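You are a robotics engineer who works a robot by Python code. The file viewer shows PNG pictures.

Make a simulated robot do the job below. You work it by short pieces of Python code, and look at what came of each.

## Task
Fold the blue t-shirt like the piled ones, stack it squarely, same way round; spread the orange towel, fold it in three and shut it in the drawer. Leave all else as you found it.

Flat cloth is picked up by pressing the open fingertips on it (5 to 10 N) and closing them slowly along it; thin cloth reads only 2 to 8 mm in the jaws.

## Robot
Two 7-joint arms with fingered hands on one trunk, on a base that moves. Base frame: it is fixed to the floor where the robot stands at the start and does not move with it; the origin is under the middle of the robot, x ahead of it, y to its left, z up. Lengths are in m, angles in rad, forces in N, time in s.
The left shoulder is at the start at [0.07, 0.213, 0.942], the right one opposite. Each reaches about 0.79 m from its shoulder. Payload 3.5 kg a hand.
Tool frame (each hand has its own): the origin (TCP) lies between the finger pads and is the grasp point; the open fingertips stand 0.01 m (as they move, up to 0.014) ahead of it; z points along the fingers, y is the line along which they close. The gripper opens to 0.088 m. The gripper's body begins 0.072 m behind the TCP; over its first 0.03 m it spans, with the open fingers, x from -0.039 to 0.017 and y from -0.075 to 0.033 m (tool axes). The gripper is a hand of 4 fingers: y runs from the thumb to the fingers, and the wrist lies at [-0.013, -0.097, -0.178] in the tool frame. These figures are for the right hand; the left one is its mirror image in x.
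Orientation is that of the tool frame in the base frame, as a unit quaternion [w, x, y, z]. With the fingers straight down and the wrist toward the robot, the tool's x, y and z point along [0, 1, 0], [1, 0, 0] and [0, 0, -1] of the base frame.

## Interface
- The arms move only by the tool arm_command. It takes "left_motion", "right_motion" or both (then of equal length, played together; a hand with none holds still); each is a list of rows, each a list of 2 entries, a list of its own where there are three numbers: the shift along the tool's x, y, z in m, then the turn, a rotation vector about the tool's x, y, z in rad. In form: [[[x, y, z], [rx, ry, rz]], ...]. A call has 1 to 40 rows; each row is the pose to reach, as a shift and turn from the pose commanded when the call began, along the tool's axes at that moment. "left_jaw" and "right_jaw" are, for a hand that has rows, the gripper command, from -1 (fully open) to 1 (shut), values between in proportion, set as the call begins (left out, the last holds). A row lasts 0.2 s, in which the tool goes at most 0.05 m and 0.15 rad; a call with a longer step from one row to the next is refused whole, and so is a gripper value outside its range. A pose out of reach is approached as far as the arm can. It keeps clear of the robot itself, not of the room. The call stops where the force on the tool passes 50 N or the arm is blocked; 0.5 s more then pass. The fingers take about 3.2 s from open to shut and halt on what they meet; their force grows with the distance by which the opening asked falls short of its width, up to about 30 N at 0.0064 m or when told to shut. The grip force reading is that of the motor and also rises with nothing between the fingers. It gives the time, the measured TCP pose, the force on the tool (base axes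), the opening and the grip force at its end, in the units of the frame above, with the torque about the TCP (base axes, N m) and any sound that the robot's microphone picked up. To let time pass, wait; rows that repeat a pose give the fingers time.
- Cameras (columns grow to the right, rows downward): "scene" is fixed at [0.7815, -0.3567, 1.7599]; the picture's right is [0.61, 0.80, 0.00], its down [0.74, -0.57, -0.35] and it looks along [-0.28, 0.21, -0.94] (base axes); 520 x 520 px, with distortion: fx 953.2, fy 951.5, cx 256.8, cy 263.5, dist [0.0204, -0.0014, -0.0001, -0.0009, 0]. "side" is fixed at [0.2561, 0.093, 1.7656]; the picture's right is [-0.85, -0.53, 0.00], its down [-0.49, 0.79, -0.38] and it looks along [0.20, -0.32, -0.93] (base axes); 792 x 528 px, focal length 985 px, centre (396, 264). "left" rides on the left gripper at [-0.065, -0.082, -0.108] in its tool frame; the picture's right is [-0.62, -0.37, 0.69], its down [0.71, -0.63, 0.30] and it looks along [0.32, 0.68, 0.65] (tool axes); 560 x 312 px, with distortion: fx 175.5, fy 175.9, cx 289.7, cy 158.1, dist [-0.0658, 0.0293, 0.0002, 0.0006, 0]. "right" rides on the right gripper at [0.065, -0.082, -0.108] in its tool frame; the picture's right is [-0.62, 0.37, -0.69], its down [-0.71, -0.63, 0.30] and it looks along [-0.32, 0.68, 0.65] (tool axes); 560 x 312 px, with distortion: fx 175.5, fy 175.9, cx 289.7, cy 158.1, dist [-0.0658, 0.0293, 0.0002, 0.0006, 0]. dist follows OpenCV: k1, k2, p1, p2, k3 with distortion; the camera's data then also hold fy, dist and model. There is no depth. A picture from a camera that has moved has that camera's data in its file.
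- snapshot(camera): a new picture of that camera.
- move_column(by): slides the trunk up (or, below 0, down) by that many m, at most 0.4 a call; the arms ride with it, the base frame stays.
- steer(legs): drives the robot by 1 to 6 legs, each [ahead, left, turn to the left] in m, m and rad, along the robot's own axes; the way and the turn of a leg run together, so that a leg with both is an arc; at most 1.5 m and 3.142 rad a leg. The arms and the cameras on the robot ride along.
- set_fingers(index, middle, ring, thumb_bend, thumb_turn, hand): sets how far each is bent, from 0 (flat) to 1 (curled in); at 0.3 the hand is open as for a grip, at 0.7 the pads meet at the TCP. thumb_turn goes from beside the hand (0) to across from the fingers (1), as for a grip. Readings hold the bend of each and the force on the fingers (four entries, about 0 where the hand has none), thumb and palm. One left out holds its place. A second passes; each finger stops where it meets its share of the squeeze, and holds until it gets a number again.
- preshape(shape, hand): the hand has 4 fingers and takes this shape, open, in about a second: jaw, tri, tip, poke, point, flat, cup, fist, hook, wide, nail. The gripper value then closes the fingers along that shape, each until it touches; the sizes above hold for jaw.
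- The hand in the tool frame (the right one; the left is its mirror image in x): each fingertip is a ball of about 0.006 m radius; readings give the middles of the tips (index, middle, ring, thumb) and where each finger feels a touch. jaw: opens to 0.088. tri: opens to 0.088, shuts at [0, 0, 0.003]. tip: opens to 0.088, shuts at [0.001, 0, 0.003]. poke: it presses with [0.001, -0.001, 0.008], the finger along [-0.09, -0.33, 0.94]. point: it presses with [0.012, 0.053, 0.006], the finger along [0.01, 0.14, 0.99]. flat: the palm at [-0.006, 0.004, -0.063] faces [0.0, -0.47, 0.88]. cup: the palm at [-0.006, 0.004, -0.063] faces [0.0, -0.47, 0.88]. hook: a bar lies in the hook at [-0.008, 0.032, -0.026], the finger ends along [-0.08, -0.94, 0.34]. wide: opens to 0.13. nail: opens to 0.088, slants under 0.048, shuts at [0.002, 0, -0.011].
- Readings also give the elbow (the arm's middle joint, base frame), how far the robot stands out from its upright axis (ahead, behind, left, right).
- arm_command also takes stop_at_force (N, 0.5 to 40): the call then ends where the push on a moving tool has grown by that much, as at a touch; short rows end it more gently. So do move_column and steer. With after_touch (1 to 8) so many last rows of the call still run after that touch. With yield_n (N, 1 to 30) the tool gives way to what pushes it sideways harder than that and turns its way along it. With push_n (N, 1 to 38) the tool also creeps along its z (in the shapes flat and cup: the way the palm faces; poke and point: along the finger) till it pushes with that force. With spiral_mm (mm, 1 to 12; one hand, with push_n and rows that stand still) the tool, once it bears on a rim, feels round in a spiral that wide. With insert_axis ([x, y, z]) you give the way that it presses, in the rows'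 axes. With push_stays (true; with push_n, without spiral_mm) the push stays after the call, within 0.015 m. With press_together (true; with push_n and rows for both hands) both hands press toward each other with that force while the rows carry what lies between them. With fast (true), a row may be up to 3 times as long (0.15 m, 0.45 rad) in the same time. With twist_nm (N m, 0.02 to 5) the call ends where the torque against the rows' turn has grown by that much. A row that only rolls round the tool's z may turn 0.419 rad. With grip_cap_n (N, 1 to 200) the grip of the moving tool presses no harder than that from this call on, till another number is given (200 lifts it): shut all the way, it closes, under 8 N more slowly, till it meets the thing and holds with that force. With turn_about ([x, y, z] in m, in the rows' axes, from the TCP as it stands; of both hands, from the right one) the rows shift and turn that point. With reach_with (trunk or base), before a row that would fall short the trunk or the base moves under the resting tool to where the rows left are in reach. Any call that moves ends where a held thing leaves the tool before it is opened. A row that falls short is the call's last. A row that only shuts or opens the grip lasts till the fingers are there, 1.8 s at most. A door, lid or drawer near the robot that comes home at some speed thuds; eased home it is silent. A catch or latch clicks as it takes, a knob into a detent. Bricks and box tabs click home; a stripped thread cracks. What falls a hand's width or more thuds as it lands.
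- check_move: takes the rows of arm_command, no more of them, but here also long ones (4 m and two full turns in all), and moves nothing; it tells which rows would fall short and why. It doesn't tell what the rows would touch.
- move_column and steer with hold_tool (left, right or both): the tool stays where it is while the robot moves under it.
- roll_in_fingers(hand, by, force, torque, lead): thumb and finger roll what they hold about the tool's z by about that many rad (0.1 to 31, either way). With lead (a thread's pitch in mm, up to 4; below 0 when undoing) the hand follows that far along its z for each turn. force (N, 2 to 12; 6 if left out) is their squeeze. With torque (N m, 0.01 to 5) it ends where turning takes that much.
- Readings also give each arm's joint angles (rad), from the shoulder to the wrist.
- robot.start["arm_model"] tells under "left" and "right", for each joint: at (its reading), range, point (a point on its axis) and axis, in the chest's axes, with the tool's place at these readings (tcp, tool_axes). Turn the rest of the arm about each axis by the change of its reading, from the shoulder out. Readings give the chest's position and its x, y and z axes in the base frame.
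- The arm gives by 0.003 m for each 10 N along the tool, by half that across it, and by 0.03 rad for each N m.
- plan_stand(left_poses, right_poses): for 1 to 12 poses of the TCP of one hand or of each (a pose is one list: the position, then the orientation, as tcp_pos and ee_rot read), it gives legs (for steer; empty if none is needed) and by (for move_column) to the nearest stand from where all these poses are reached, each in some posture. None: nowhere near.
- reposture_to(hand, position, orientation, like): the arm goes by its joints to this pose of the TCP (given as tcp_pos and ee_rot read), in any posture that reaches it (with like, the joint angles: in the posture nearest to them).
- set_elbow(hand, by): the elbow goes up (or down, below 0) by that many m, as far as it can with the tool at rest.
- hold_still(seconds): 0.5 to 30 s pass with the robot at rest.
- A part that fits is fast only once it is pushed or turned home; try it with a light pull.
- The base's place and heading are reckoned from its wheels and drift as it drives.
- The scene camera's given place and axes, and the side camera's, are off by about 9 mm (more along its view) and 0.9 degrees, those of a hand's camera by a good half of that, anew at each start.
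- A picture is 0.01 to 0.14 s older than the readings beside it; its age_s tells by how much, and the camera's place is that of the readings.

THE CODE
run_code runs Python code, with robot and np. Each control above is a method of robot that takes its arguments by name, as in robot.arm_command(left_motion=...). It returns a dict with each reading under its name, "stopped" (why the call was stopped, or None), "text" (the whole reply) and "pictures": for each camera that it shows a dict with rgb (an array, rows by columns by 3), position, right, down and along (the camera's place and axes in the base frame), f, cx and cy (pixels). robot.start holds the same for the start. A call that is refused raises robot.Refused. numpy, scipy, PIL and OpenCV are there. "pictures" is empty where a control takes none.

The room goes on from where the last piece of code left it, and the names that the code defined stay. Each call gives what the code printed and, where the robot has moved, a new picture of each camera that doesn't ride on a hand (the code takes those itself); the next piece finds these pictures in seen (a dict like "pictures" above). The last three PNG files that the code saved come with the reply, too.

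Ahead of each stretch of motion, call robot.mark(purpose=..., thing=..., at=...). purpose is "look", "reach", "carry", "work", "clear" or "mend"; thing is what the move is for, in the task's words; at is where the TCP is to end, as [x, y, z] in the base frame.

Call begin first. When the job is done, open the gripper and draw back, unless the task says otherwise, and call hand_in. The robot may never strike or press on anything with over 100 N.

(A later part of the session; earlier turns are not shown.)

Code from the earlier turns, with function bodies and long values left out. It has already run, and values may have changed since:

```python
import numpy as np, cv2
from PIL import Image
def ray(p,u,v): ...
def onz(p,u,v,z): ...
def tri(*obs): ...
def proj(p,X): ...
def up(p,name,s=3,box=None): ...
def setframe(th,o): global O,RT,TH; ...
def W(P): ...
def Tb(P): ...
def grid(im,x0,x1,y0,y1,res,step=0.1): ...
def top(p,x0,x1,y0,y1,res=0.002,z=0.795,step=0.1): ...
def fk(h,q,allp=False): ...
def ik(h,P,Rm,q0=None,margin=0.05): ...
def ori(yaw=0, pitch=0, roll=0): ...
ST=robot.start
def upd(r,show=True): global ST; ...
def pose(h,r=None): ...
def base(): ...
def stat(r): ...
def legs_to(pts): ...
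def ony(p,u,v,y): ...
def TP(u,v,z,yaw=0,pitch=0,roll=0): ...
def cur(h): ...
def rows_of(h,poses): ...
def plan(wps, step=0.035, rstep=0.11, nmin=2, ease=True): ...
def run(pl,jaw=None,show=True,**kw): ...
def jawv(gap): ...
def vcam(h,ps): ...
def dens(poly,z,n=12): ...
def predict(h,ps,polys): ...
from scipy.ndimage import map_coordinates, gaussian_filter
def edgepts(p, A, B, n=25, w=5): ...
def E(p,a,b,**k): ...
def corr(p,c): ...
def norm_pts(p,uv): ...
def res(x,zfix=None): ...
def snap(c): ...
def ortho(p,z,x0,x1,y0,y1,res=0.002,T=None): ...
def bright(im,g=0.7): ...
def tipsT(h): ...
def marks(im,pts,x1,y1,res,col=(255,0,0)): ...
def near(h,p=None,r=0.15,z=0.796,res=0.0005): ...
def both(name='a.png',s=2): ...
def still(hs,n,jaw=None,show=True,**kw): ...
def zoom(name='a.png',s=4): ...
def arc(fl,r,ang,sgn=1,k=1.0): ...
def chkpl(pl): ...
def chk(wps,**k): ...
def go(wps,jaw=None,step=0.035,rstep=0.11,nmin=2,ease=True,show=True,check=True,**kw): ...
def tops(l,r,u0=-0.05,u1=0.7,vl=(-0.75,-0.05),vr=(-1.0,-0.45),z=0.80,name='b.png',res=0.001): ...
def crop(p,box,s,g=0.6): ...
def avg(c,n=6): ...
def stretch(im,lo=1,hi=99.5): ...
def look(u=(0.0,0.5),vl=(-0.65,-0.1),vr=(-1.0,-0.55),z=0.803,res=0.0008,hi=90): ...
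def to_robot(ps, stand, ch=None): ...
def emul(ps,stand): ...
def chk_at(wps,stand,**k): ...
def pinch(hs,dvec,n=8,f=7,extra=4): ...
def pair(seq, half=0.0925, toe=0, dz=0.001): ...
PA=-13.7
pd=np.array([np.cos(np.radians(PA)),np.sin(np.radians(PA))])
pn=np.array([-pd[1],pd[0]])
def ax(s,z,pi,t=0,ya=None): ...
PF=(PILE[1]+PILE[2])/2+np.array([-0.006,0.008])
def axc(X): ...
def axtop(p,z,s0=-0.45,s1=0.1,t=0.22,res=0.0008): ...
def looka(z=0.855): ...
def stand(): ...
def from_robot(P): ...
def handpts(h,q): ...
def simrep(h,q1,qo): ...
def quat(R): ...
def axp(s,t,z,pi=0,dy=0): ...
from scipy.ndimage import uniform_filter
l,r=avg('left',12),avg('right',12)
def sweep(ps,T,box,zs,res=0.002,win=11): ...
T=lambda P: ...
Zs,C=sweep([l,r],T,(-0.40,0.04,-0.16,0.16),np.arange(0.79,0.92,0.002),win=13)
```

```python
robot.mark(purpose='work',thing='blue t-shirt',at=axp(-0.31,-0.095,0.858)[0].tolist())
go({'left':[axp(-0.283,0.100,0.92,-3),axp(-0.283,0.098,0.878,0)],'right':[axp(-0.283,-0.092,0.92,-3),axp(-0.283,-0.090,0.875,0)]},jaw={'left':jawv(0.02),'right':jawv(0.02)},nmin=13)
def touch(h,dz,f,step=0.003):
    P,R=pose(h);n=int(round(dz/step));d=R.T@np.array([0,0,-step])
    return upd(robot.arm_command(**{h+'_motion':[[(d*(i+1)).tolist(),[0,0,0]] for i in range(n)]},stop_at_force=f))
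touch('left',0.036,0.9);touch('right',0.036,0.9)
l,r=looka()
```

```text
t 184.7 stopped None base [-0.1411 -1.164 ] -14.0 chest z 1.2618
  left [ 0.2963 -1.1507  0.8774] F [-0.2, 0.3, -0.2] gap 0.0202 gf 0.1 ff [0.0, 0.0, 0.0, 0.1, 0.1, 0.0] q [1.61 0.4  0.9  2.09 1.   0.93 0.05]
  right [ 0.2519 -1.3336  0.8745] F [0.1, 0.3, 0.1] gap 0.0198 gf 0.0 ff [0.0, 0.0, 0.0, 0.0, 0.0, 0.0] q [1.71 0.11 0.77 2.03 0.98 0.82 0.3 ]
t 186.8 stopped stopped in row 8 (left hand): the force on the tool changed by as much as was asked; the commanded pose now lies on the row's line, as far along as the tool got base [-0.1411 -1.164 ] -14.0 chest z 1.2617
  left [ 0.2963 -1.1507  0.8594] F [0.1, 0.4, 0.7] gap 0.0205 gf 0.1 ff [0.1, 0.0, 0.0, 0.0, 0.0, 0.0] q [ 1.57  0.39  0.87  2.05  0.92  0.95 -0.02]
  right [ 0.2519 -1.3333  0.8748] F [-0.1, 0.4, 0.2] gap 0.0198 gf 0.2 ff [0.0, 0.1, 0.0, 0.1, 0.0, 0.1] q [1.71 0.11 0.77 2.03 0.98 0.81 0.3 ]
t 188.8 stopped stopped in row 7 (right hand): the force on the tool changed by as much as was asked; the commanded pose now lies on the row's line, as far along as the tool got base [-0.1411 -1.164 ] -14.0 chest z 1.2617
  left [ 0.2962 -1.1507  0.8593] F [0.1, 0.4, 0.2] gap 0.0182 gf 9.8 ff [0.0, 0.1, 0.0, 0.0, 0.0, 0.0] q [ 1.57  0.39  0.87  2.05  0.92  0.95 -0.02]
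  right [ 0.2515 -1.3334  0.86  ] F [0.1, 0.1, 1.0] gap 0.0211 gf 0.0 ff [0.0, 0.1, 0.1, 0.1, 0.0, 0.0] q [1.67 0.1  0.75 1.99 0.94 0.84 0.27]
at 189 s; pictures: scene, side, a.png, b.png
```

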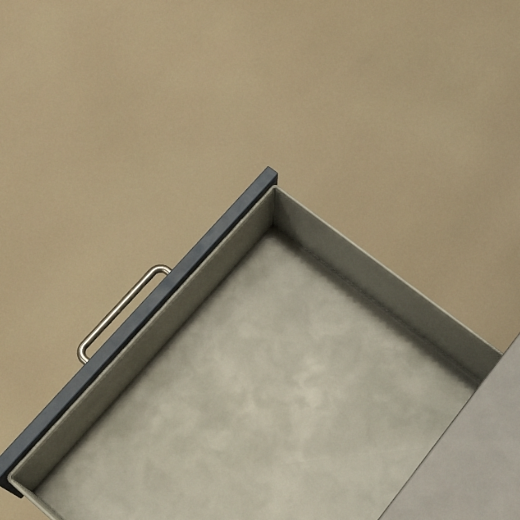

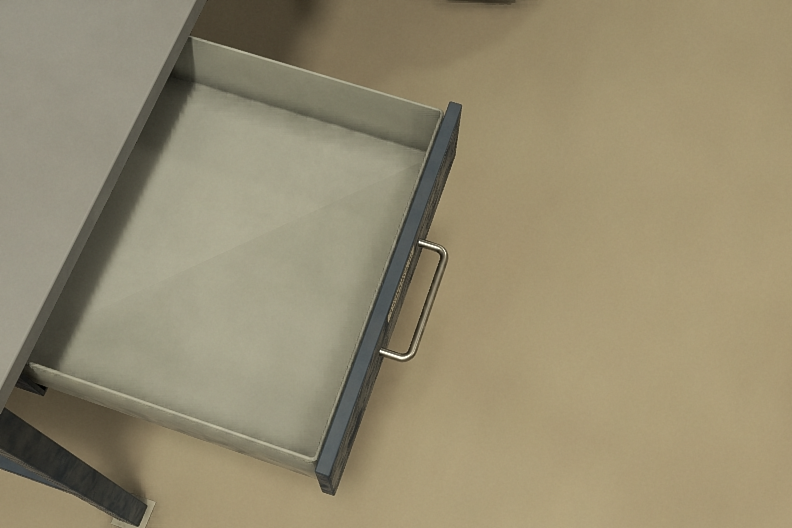

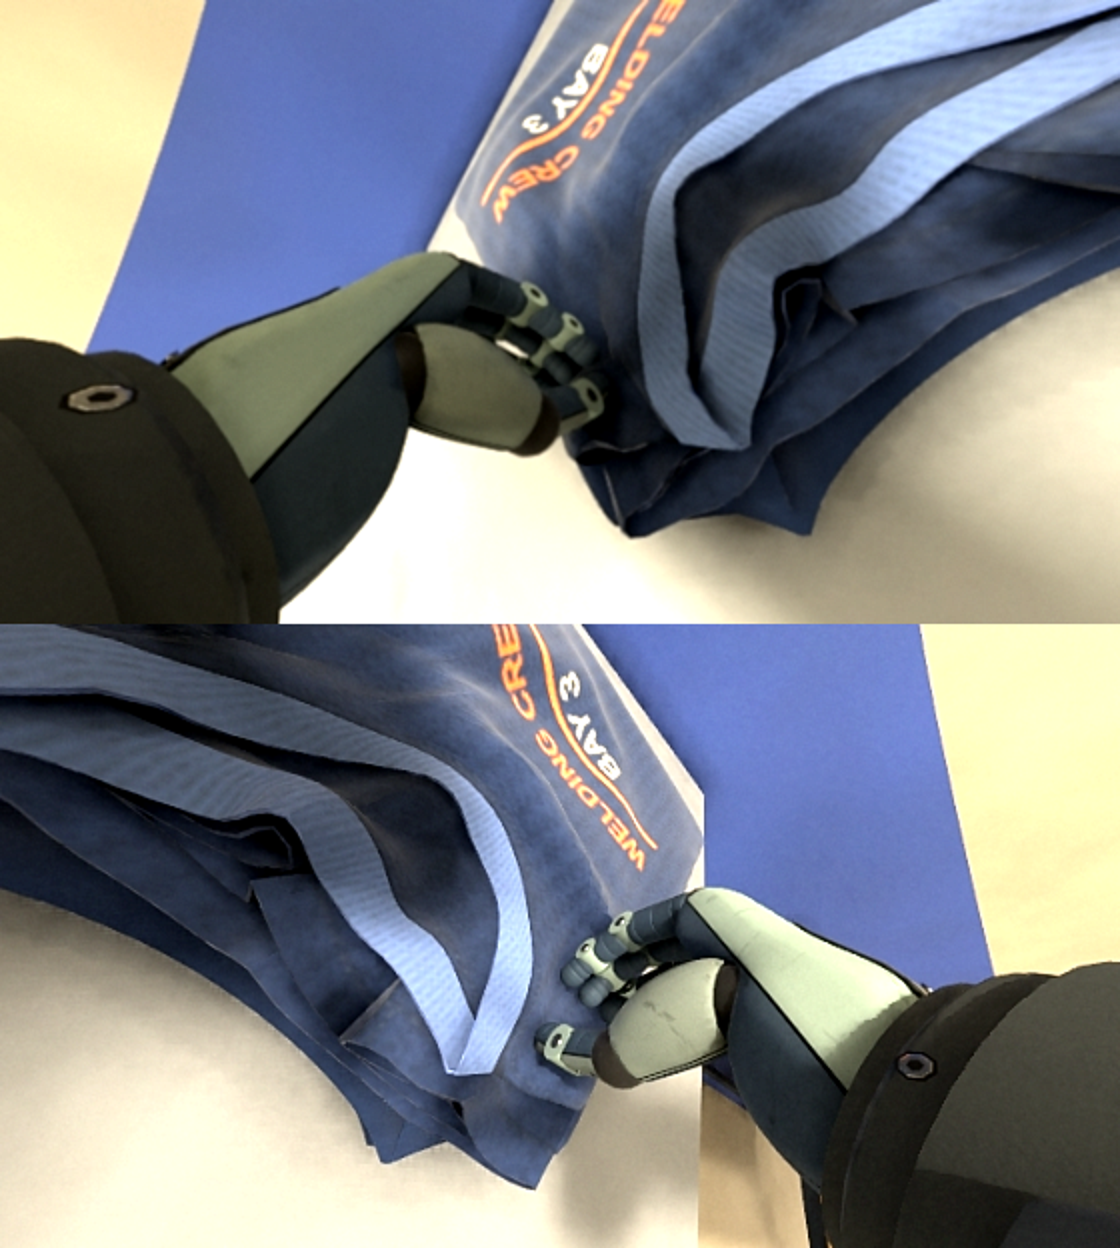

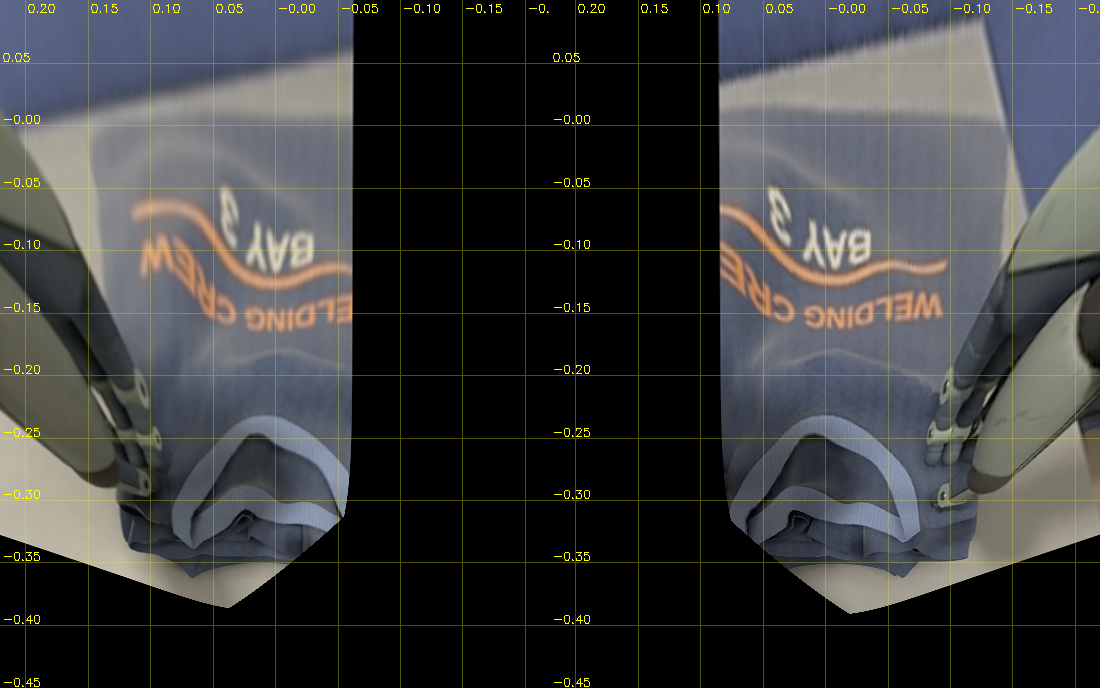

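```python
go({'left':[axp(-0.308,0.100,0.8585,0)],'right':[axp(-0.308,-0.091,0.8590,0)]},step=0.005)
print(ST['left_fingertips'],ST['left_bend'])
l,r=looka()
```

```text
t 190.8 stopped None base [-0.1411 -1.164 ] -14.0 chest z 1.2618
  left [ 0.2722 -1.1428  0.859 ] F [0.3, 0.3, 0.9] gap 0.0106 gf 0.1 ff [0.0, 0.0, 0.0, 0.1, 0.1, 0.1] q [1.55 0.37 0.87 2.12 1.03 1.01 0.12]
  right [ 0.2279 -1.329   0.8586] F [0.8, 0.3, 1.2] gap 0.021 gf 0.1 ff [0.0, 0.0, 0.0, 0.0, 0.0, 0.0] q [1.65 0.06 0.75 2.05 1.04 0.89 0.41]
[[-0.0049, 0.0113, 0.0034], [0.0091, 0.0107, 0.0042], [0.0233, 0.0055, 0.0], [-0.0001, -0.0094, 0.0024]] [0.64, 0.65, 0.7, 0.66, 1.0]
at 191 s; pictures: scene, side, a.png, b.png
```

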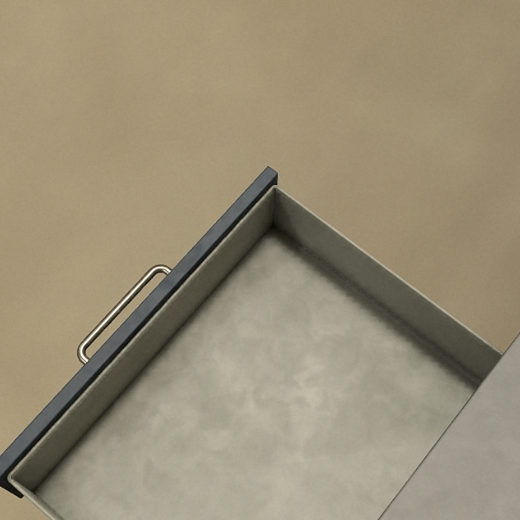

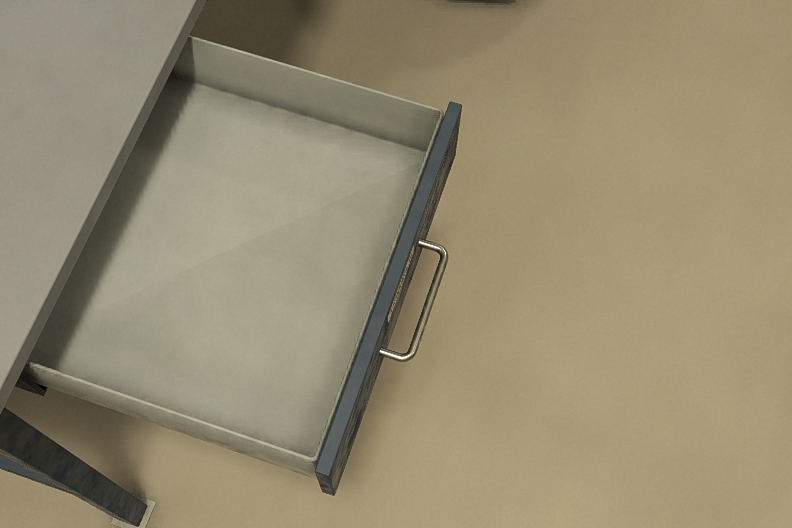

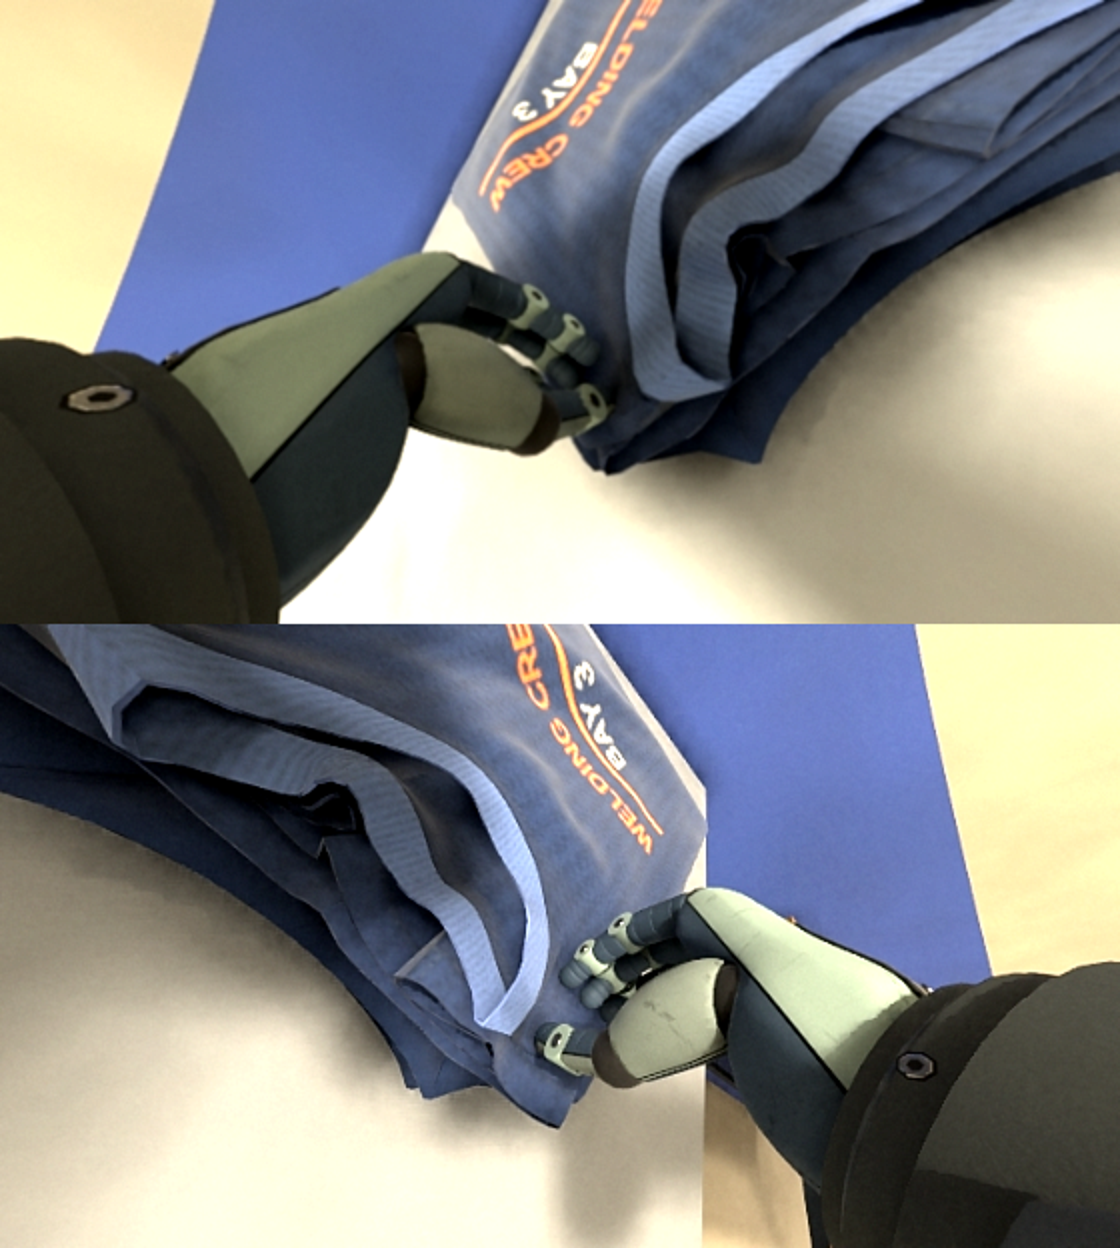

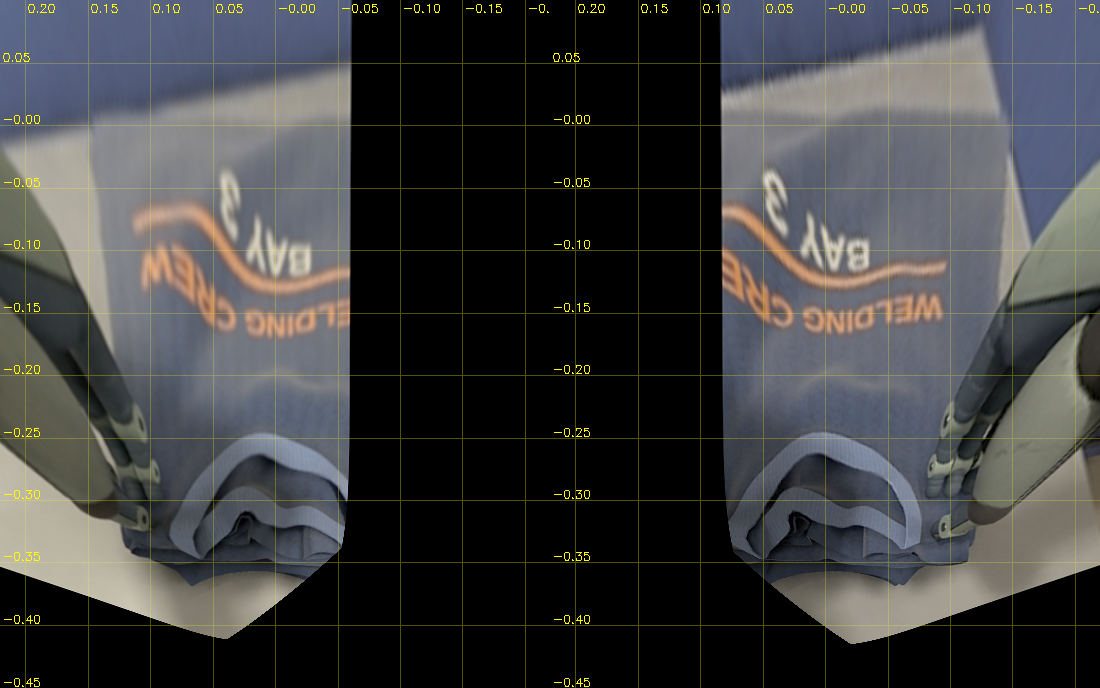

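```python
robot.mark(purpose='work',thing='blue t-shirt',at=axp(-0.11,0.072,0.865)[0].tolist())
go({'left':[axp(-0.308,0.100,0.90,0),axp(-0.20,0.085,0.92,0),axp(-0.11,0.072,0.895,0)],'right':[axp(-0.308,-0.091,0.90,0),axp(-0.29,-0.13,0.96,0),axp(-0.25,-0.17,1.0,-3)]},jaw={'left':jawv(0.05),'right':jawv(0.05)},step=0.025)
touch('left',0.045,3.0,0.005)
go({'left':[axp(-0.11,0.072,0.90,0),axp(-0.27,0.15,1.01,-5)]},step=0.03)
l,r=looka()
```

```text
t 194.5 stopped None base [-0.1411 -1.164 ] -14.0 chest z 1.2625
  left [ 0.459  -1.2173  0.8954] F [-0.3, 0.2, -0.1] gap 0.0482 gf 0.0 ff [0.1, 0.2, 0.1, 0.0, 0.0, 0.1] q [ 1.61  0.28  0.98  1.4   0.73  0.46 -0.47]
  right [ 0.2637 -1.4193  1.0005] F [0.2, 0.3, 0.1] gap 0.0494 gf 0.1 ff [0.0, 0.1, 0.0, 0.0, 0.1, 0.0] q [ 2.09  0.55  0.86  2.23  0.96  0.5  -0.03]
t 196.8 stopped stopped in row 9 (left hand): the force on the tool changed by as much as was asked; the commanded pose now lies on the row's line, as far along as the tool got base [-0.1411 -1.164 ] -14.0 chest z 1.2624
  left [ 0.4595 -1.2181  0.8609] F [-0.1, 0.4, 2.6] gap 0.0498 gf 0.0 ff [0.1, 0.0, 0.1, 0.0, 0.0, 0.0] q [ 1.54  0.24  0.94  1.32  0.65  0.46 -0.49]
  right [ 0.264  -1.4195  1.0002] F [0.3, 0.0, 0.2] gap 0.0494 gf 0.1 ff [0.0, 0.1, 0.0, 0.0, 0.1, 0.0] q [ 2.09  0.55  0.86  2.22  0.96  0.49 -0.03]
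t 199.5 stopped None base [-0.1411 -1.164 ] -14.0 chest z 1.2625
  left [ 0.3206 -1.1037  1.0091] F [0.0, 0.2, -0.3] gap 0.0512 gf 0.0 ff [0.0, 0.0, 0.0, 0.1, 0.0, 0.0] q [ 2.    0.71  1.04  2.3   1.14  0.48 -0.06]
  right [ 0.2642 -1.4191  1.0005] F [0.3, 0.0, 0.1] gap 0.0494 gf 0.0 ff [0.0, 0.0, 0.0, 0.1, 0.0, 0.1] q [ 2.09  0.55  0.86  2.22  0.96  0.49 -0.04]
at 199 s; pictures: scene, side, a.png, b.png
```

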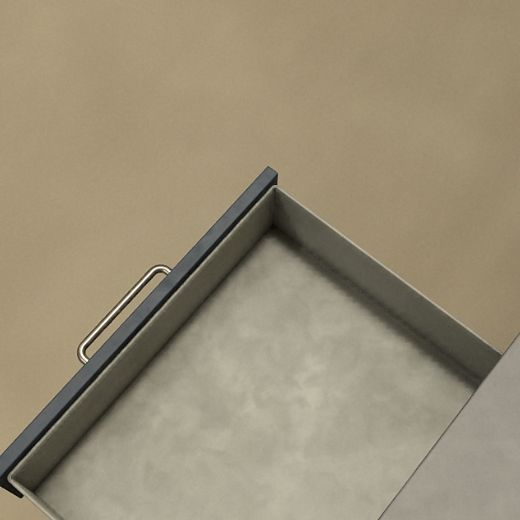

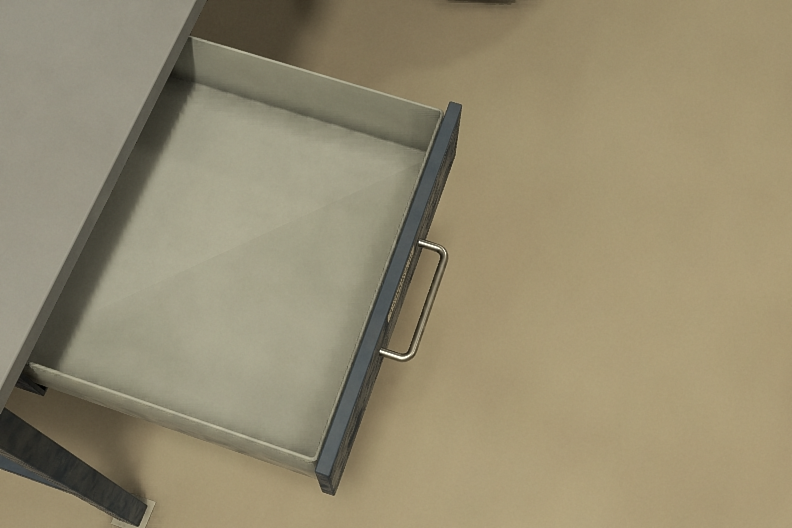

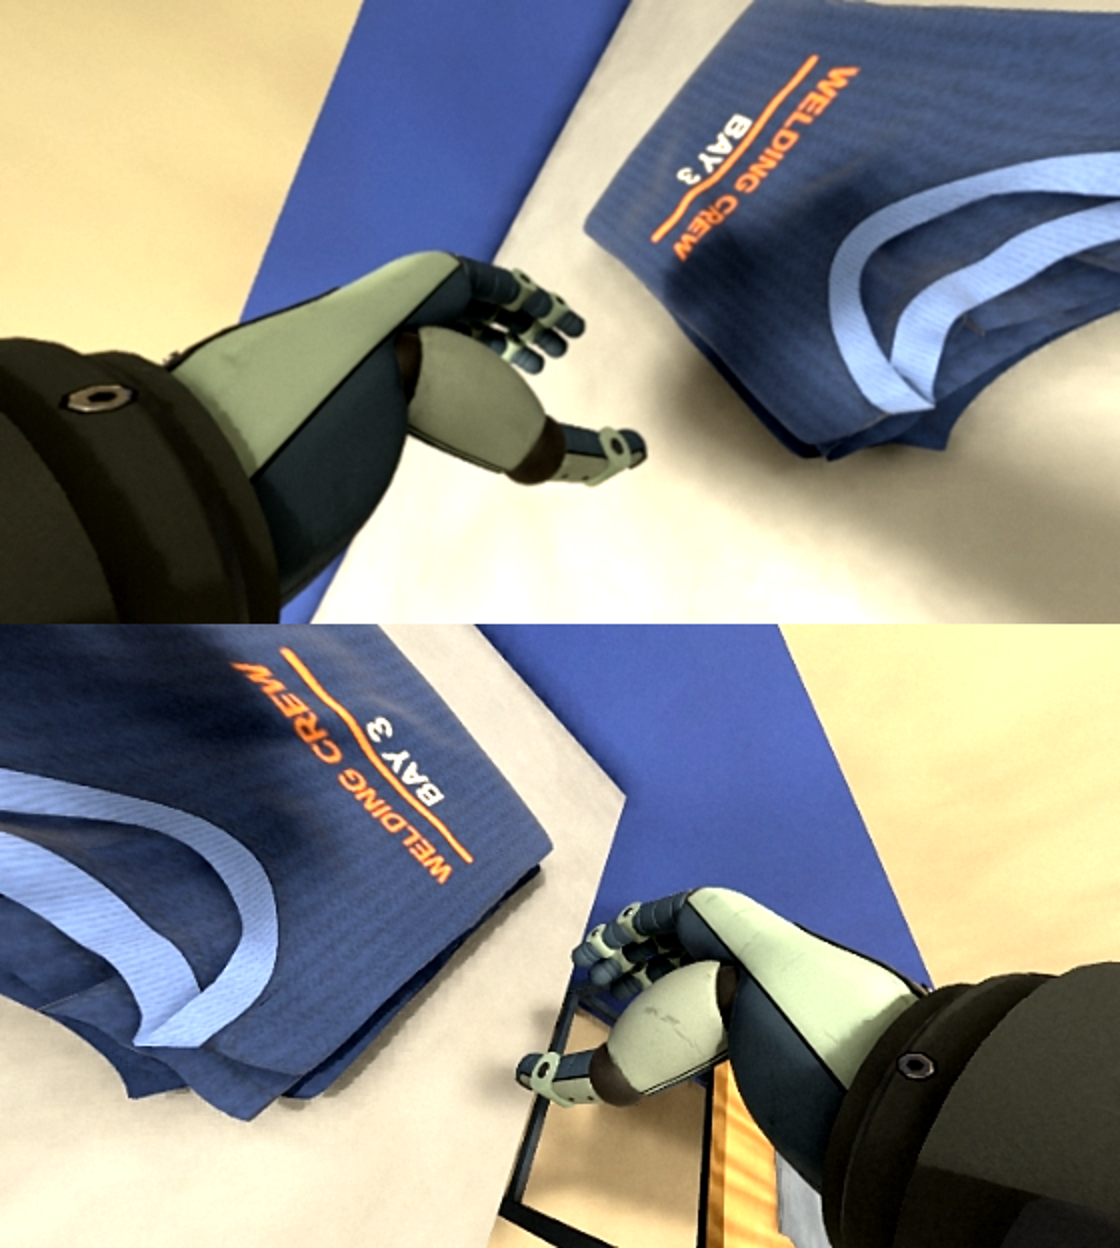

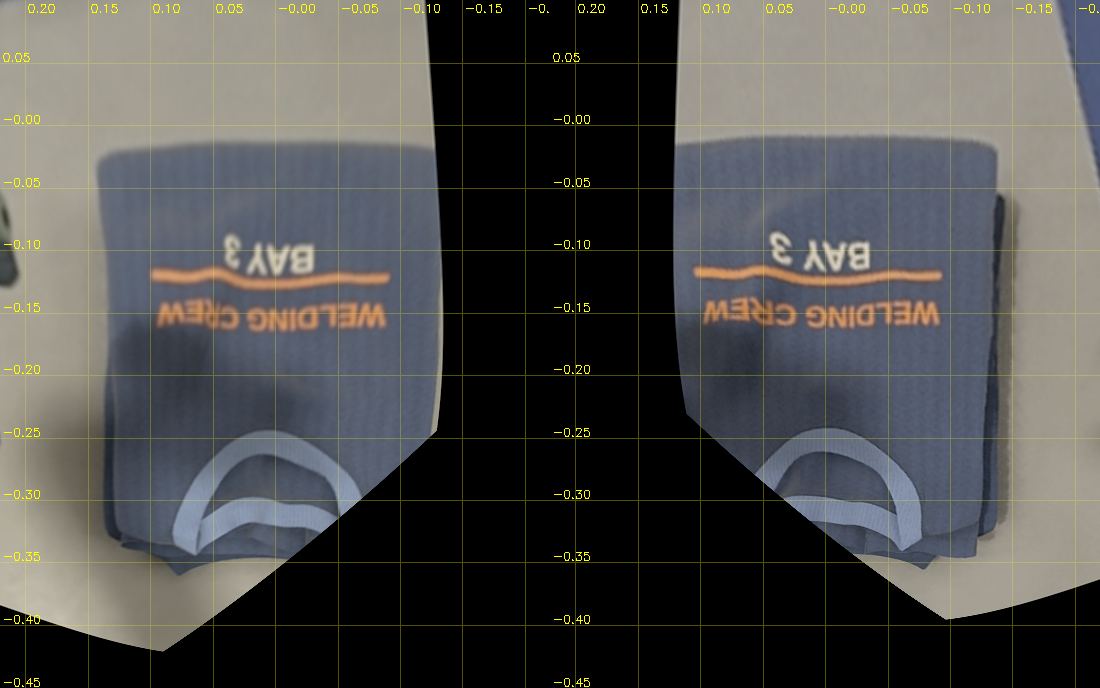

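```python
robot.mark(purpose='reach',thing='orange towel',at=W([0.2,-0.06,0.95]).tolist())
upd(robot.steer(legs=legs_to([(-0.23,-0.80,15),(-0.16,-0.42,45)])))
w={'left':[TP(0.10,0.10,1.0,20,-5)],'right':[TP(0.33,-0.12,1.0,55,-5)]}
go(w)
def lookt(u=(-0.05,0.65),v=(-0.25,0.45),z=0.81,res=0.0012):
    l,r=avg('left',4),avg('right',4)
    Image.fromarray(np.vstack([l['rgb'],r['rgb']])).resize((1120,1248),Image.BICUBIC).save('a.png')
    Image.fromarray(np.hstack([top(l,*u,*v,res,z,0.05 if res<0.0014 else 0.1),top(r,*u,*v,res,z,0.05 if res<0.0014 else 0.1)])).save('b.png');return l,r
l,r=lookt()
```

```text
t 204.2 stopped None base [-0.1526 -0.4065] 46.1 chest z 1.2626
  left [0.0238 0.02   1.0107] F [0.1, -0.1, -0.2] gap 0.0512 gf 0.0 ff [0.0, 0.1, 0.1, 0.0, 0.0, 0.1] q [ 2.    0.71  1.04  2.3   1.14  0.48 -0.06]
  right [ 0.2684 -0.1868  1.0012] F [-0.1, 0.4, 0.2] gap 0.0494 gf 0.0 ff [0.0, 0.1, 0.1, 0.0, 0.0, 0.0] q [ 2.09  0.55  0.86  2.23  0.96  0.5  -0.03]
t 206.2 stopped None base [-0.1526 -0.4063] 46.1 chest z 1.2624
  left [0.1008 0.1029 0.9986] F [-0.2, 0.2, 0.0] gap 0.0512 gf 0.1 ff [0.0, 0.0, 0.1, 0.0, 0.0, 0.0] q [ 1.9   0.72  1.01  1.77  0.72  0.13 -1.  ]
  right [ 0.3307 -0.1172  0.999 ] F [0.0, 0.2, 0.3] gap 0.0494 gf 0.1 ff [0.1, 0.1, 0.1, 0.0, 0.0, 0.0] q [ 2.02  0.53  0.84  1.81  0.74  0.22 -0.51]
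at 206 s; pictures: scene, side, a.png, b.png
```

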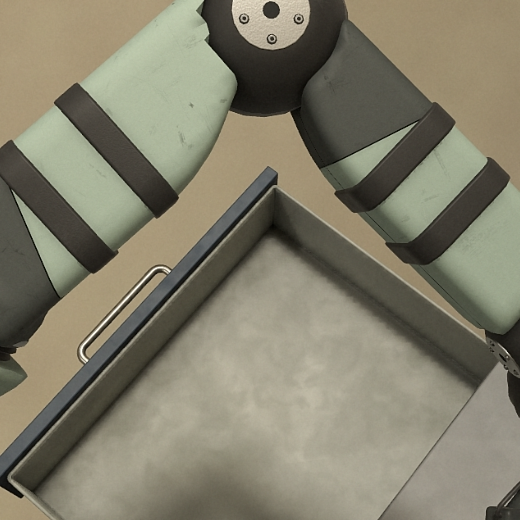

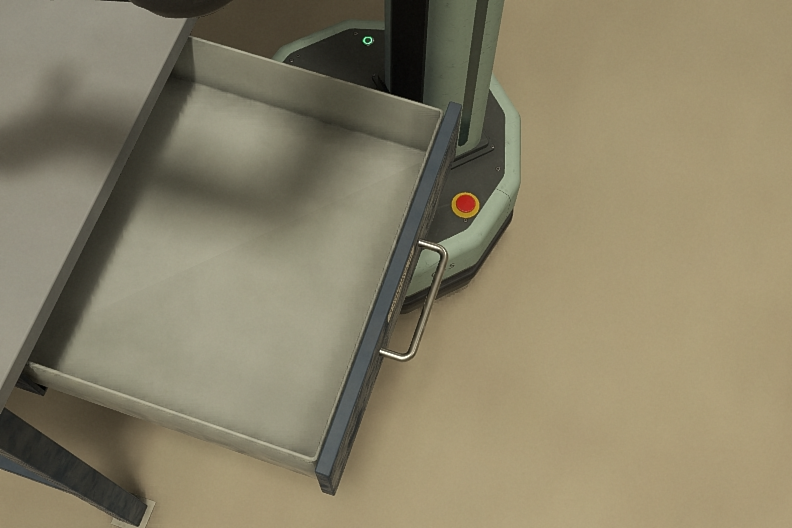

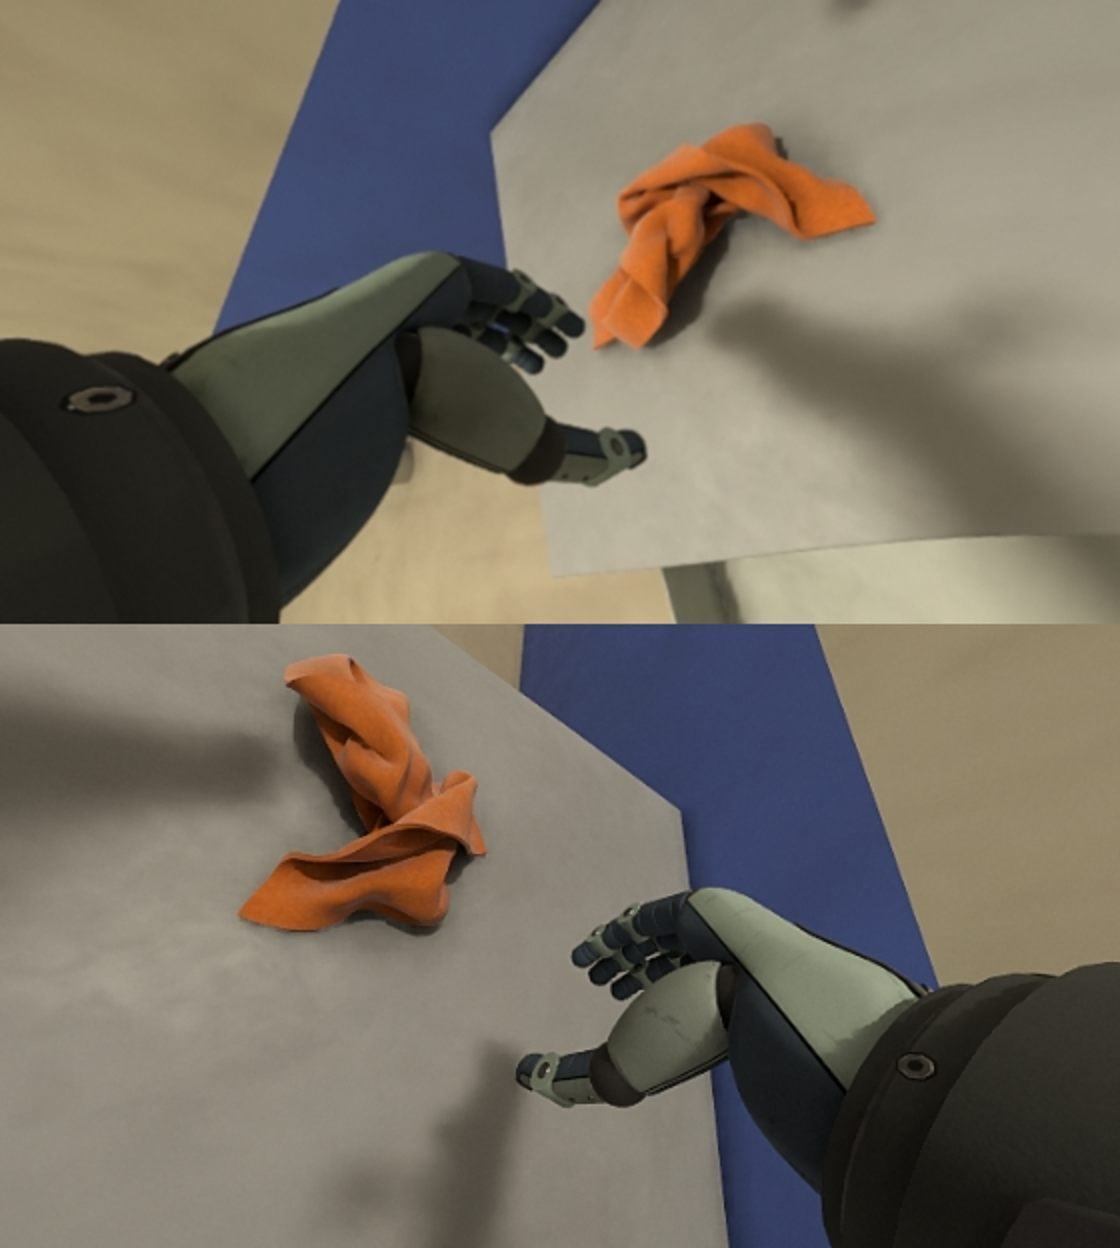

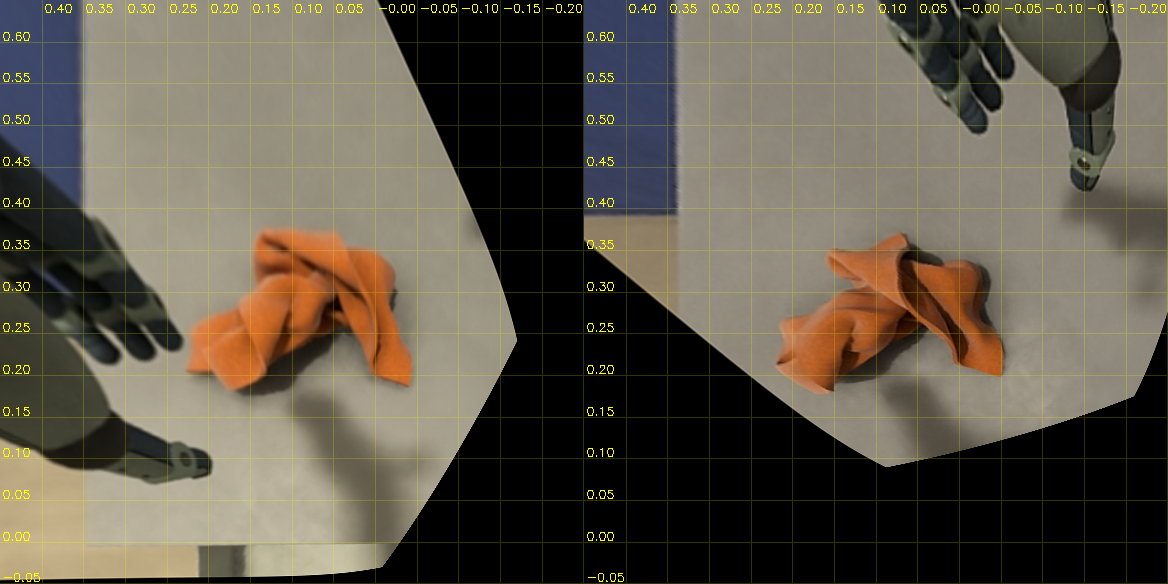

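```python
l,r=avg('left',12),avg('right',12);L5,R5=l,r
Image.fromarray(crop(l,(285,50,445,190),7,0.9)).save('a.png');Image.fromarray(crop(r,(110,5,255,165),7,0.8)).save('b.png')
for nm,a,b in[('A',(437.5,111),(119.5,145.5)),('B',(342.5,72.5),(243,114.5))]:
    X,e=tri((l,*a),(r,*b));print(nm,Tb(X),e)
```

```text
A [ 0.1966 -0.0434  0.7894] [0.0007, 0.0007]
B [0.3552 0.048  0.8314] [0.0067, 0.0067]
at 206 s; pictures: a.png, b.png
```

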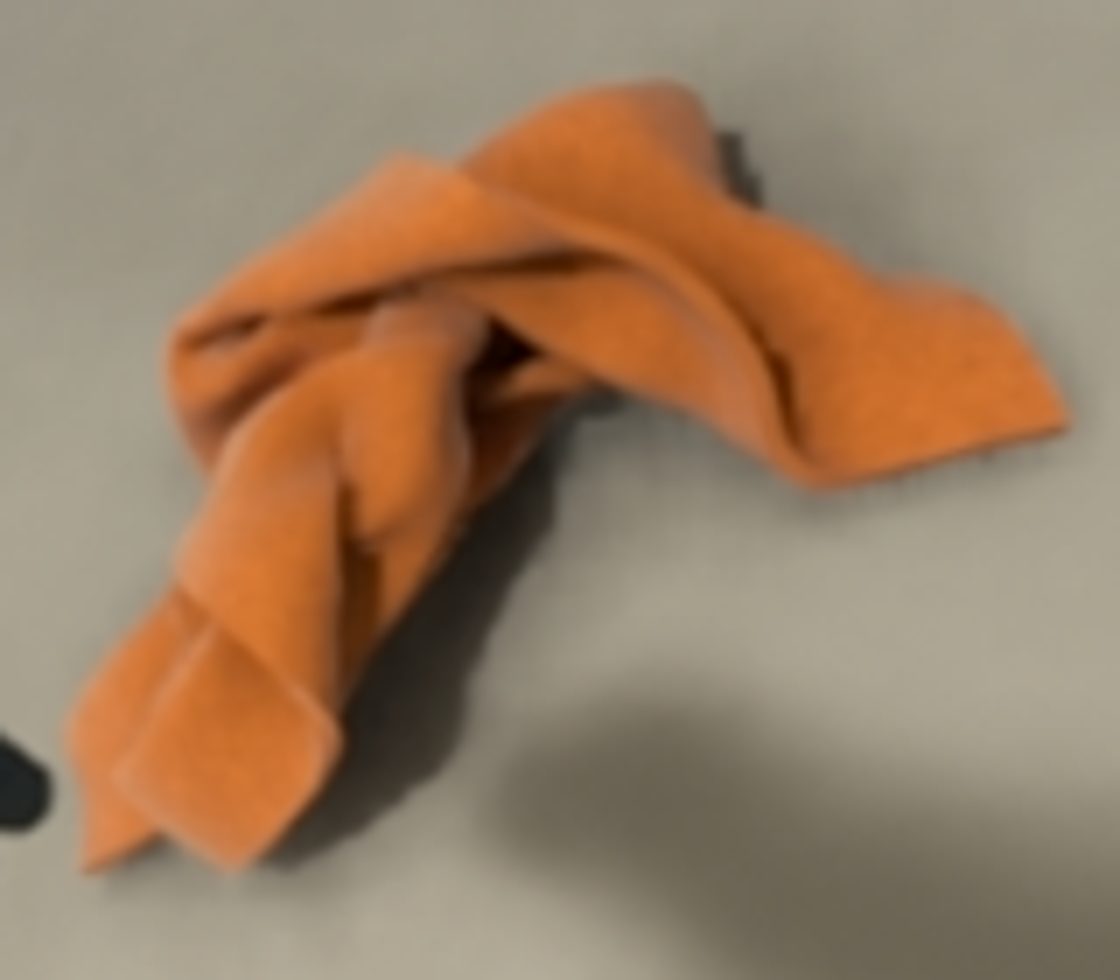

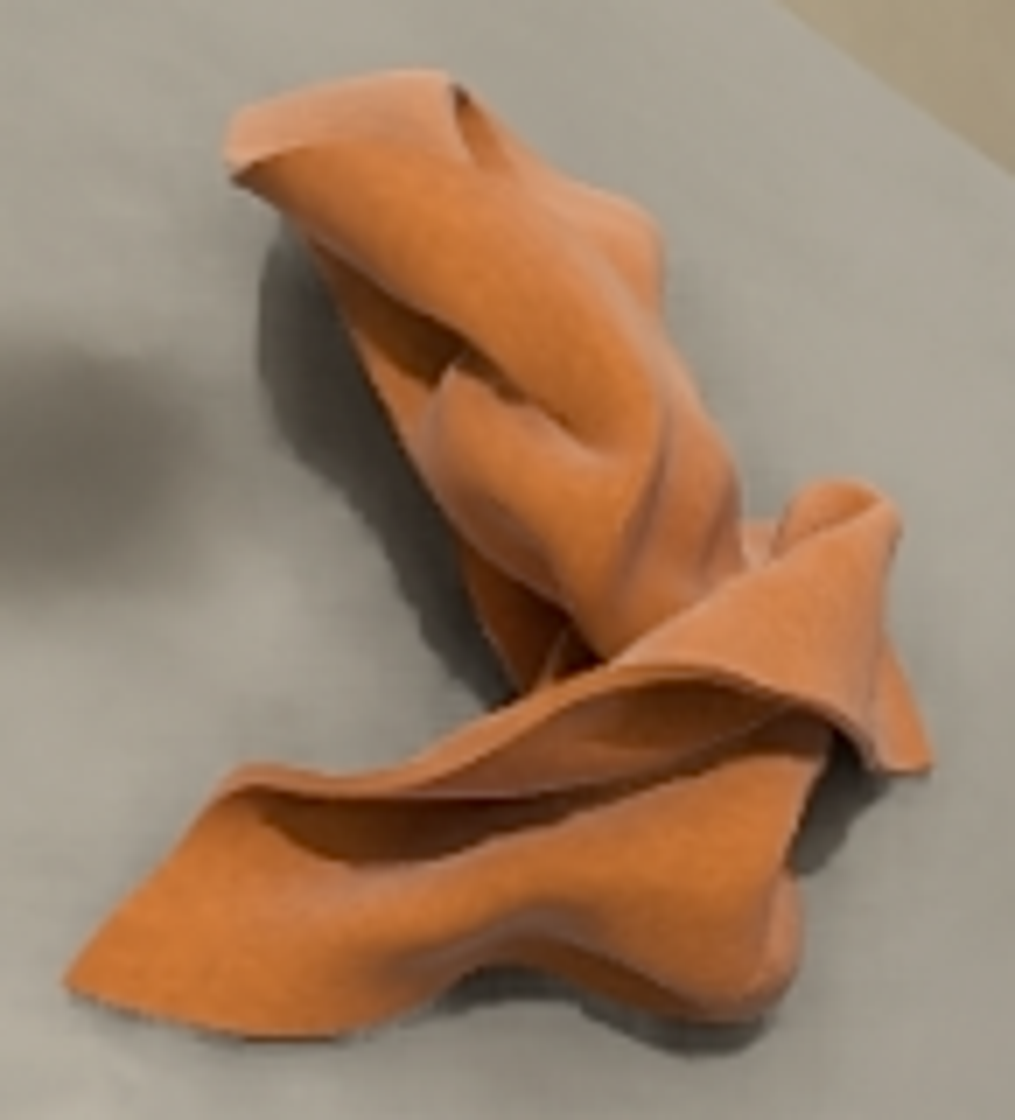

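```python
for st in[(-0.14,-0.37,58),(-0.15,-0.39,65),(-0.15,-0.40,75)]:
    for yl,yr in[(25,110),(35,130)]:
        w={'left':[TP(0.21,-0.03,0.92,yl),TP(0.222,-0.03,0.81,yl)],'right':[TP(0.40,0.03,0.92,yr),TP(0.375,0.075,0.81,yr)]}
        print(st,yl,yr,chk_at(w,st)[1][:150])
print(Tb(onz(R5,243,115,0.797)),Tb(onz(R5,243,115,0.81)),Tb(onz(R5,119.5,145.5,0.797)),Tb(onz(L5,437.5,111,0.797)))
```

```text
(-0.14, -0.37, 58) 25 110 right hand would fall short: row 15 (row 15: the arm is stretched; short by 0.02 m and 0.0 rad; the last pose is in reach with the trunk moved by -0.1
(-0.14, -0.37, 58) 35 130 right hand would fall short: row 14, 15, 16 (row 14: the arm is stretched; short by 0.031 m and 0.0 rad; the last pose is in reach with the trunk move
(-0.15, -0.39, 65) 25 110 right hand would fall short: row 16 (row 16: the arm is stretched; short by 0.015 m and 0.0 rad; the last pose is in reach with the trunk moved by -0.
(-0.15, -0.39, 65) 35 130 right hand would fall short: row 14, 15, 16 (row 14: the arm is stretched; short by 0.026 m and 0.0 rad; the last pose is in reach with the trunk move
(-0.15, -0.4, 75) 25 110 left hand would fall short: row 16, 17, 18, 19 (row 16: the arm would meet the robot's body; short by 0.026 m and 0.0 rad; no clear posture reaches th
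(-0.15, -0.4, 75) 35 130 left hand would fall short: row 14, 15, 16, 17, 18, 19 (row 14: the arm would meet the robot's body; short by 0.006 m and 0.0 rad; no clear posture re
[0.3762 0.0766 0.797 ] [0.3704 0.0679 0.81  ] [ 0.1978 -0.0451  0.797 ] [ 0.1928 -0.0424  0.797 ]
at 206 s; pictures: scene, side
```

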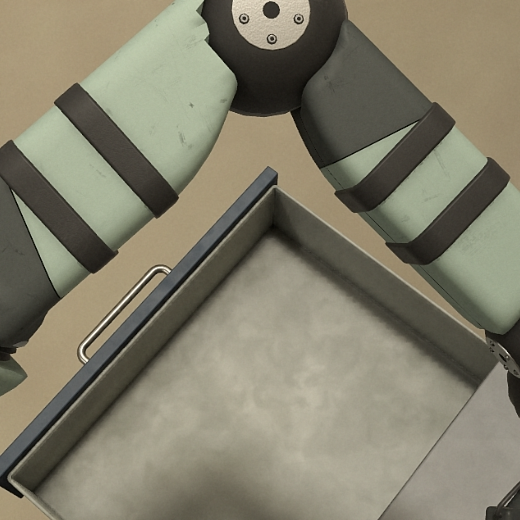

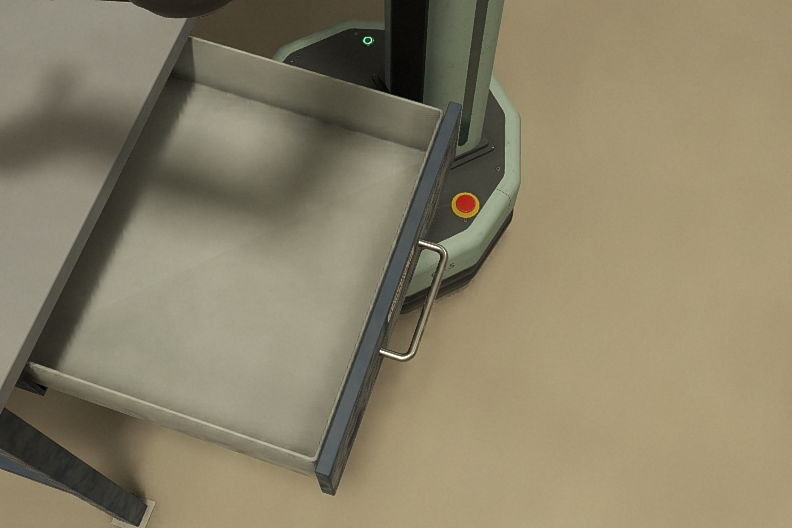

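```python
robot.mark(purpose='reach',thing='orange towel',at=W([0.38,0.07,0.82]).tolist())
upd(robot.steer(legs=legs_to([(-0.14,-0.37,59)])),False)
upd(robot.move_column(by=-0.09))
w={'left':[TP(0.12,0.02,0.93,35),TP(0.205,-0.035,0.89,28)],'right':[TP(0.35,0.0,0.93,90),TP(0.425,0.045,0.895,112)]}
go(w,jaw={'left':jawv(0.034),'right':jawv(0.05)})
l,r=lookt((0.1,0.5),(-0.12,0.28),0.80,0.0007);L6,R6=l,r
```

```text
t 209.7 stopped None base [-0.1407 -0.37  ] 58.4 chest z 1.1724
  left [-0.0025  0.183   0.9092] F [-0.5, -0.3, 0.0] gap 0.0512 gf 0.1 ff [0.0, 0.0, 0.0, 0.0, 0.0, 0.0] q [ 1.9   0.72  1.01  1.77  0.72  0.13 -1.  ]
  right [0.2691 0.0174 0.9099] F [-0.3, 0.2, 0.2] gap 0.0494 gf 0.1 ff [0.0, 0.0, 0.1, 0.0, 0.0, 0.1] q [ 2.02  0.53  0.84  1.81  0.74  0.22 -0.5 ]
t 213.1 stopped None base [-0.1407 -0.37  ] 58.4 chest z 1.1719
  left [ 0.2046 -0.0353  0.8886] F [-0.5, -0.3, -0.5] gap 0.033 gf 0.0 ff [0.0, 0.0, 0.0, 0.0, 0.0, 0.0] q [ 1.8  -0.08  1.15  1.65  0.87  0.41 -0.41]
  right [0.425  0.0452 0.8944] F [-0.1, 0.5, -0.1] gap 0.0494 gf 0.0 ff [0.0, 0.0, 0.1, 0.0, 0.0, 0.0] q [ 1.76  0.55  0.68  0.91  0.18 -0.73 -1.52]
at 213 s; pictures: scene, side, a.png, b.png
```

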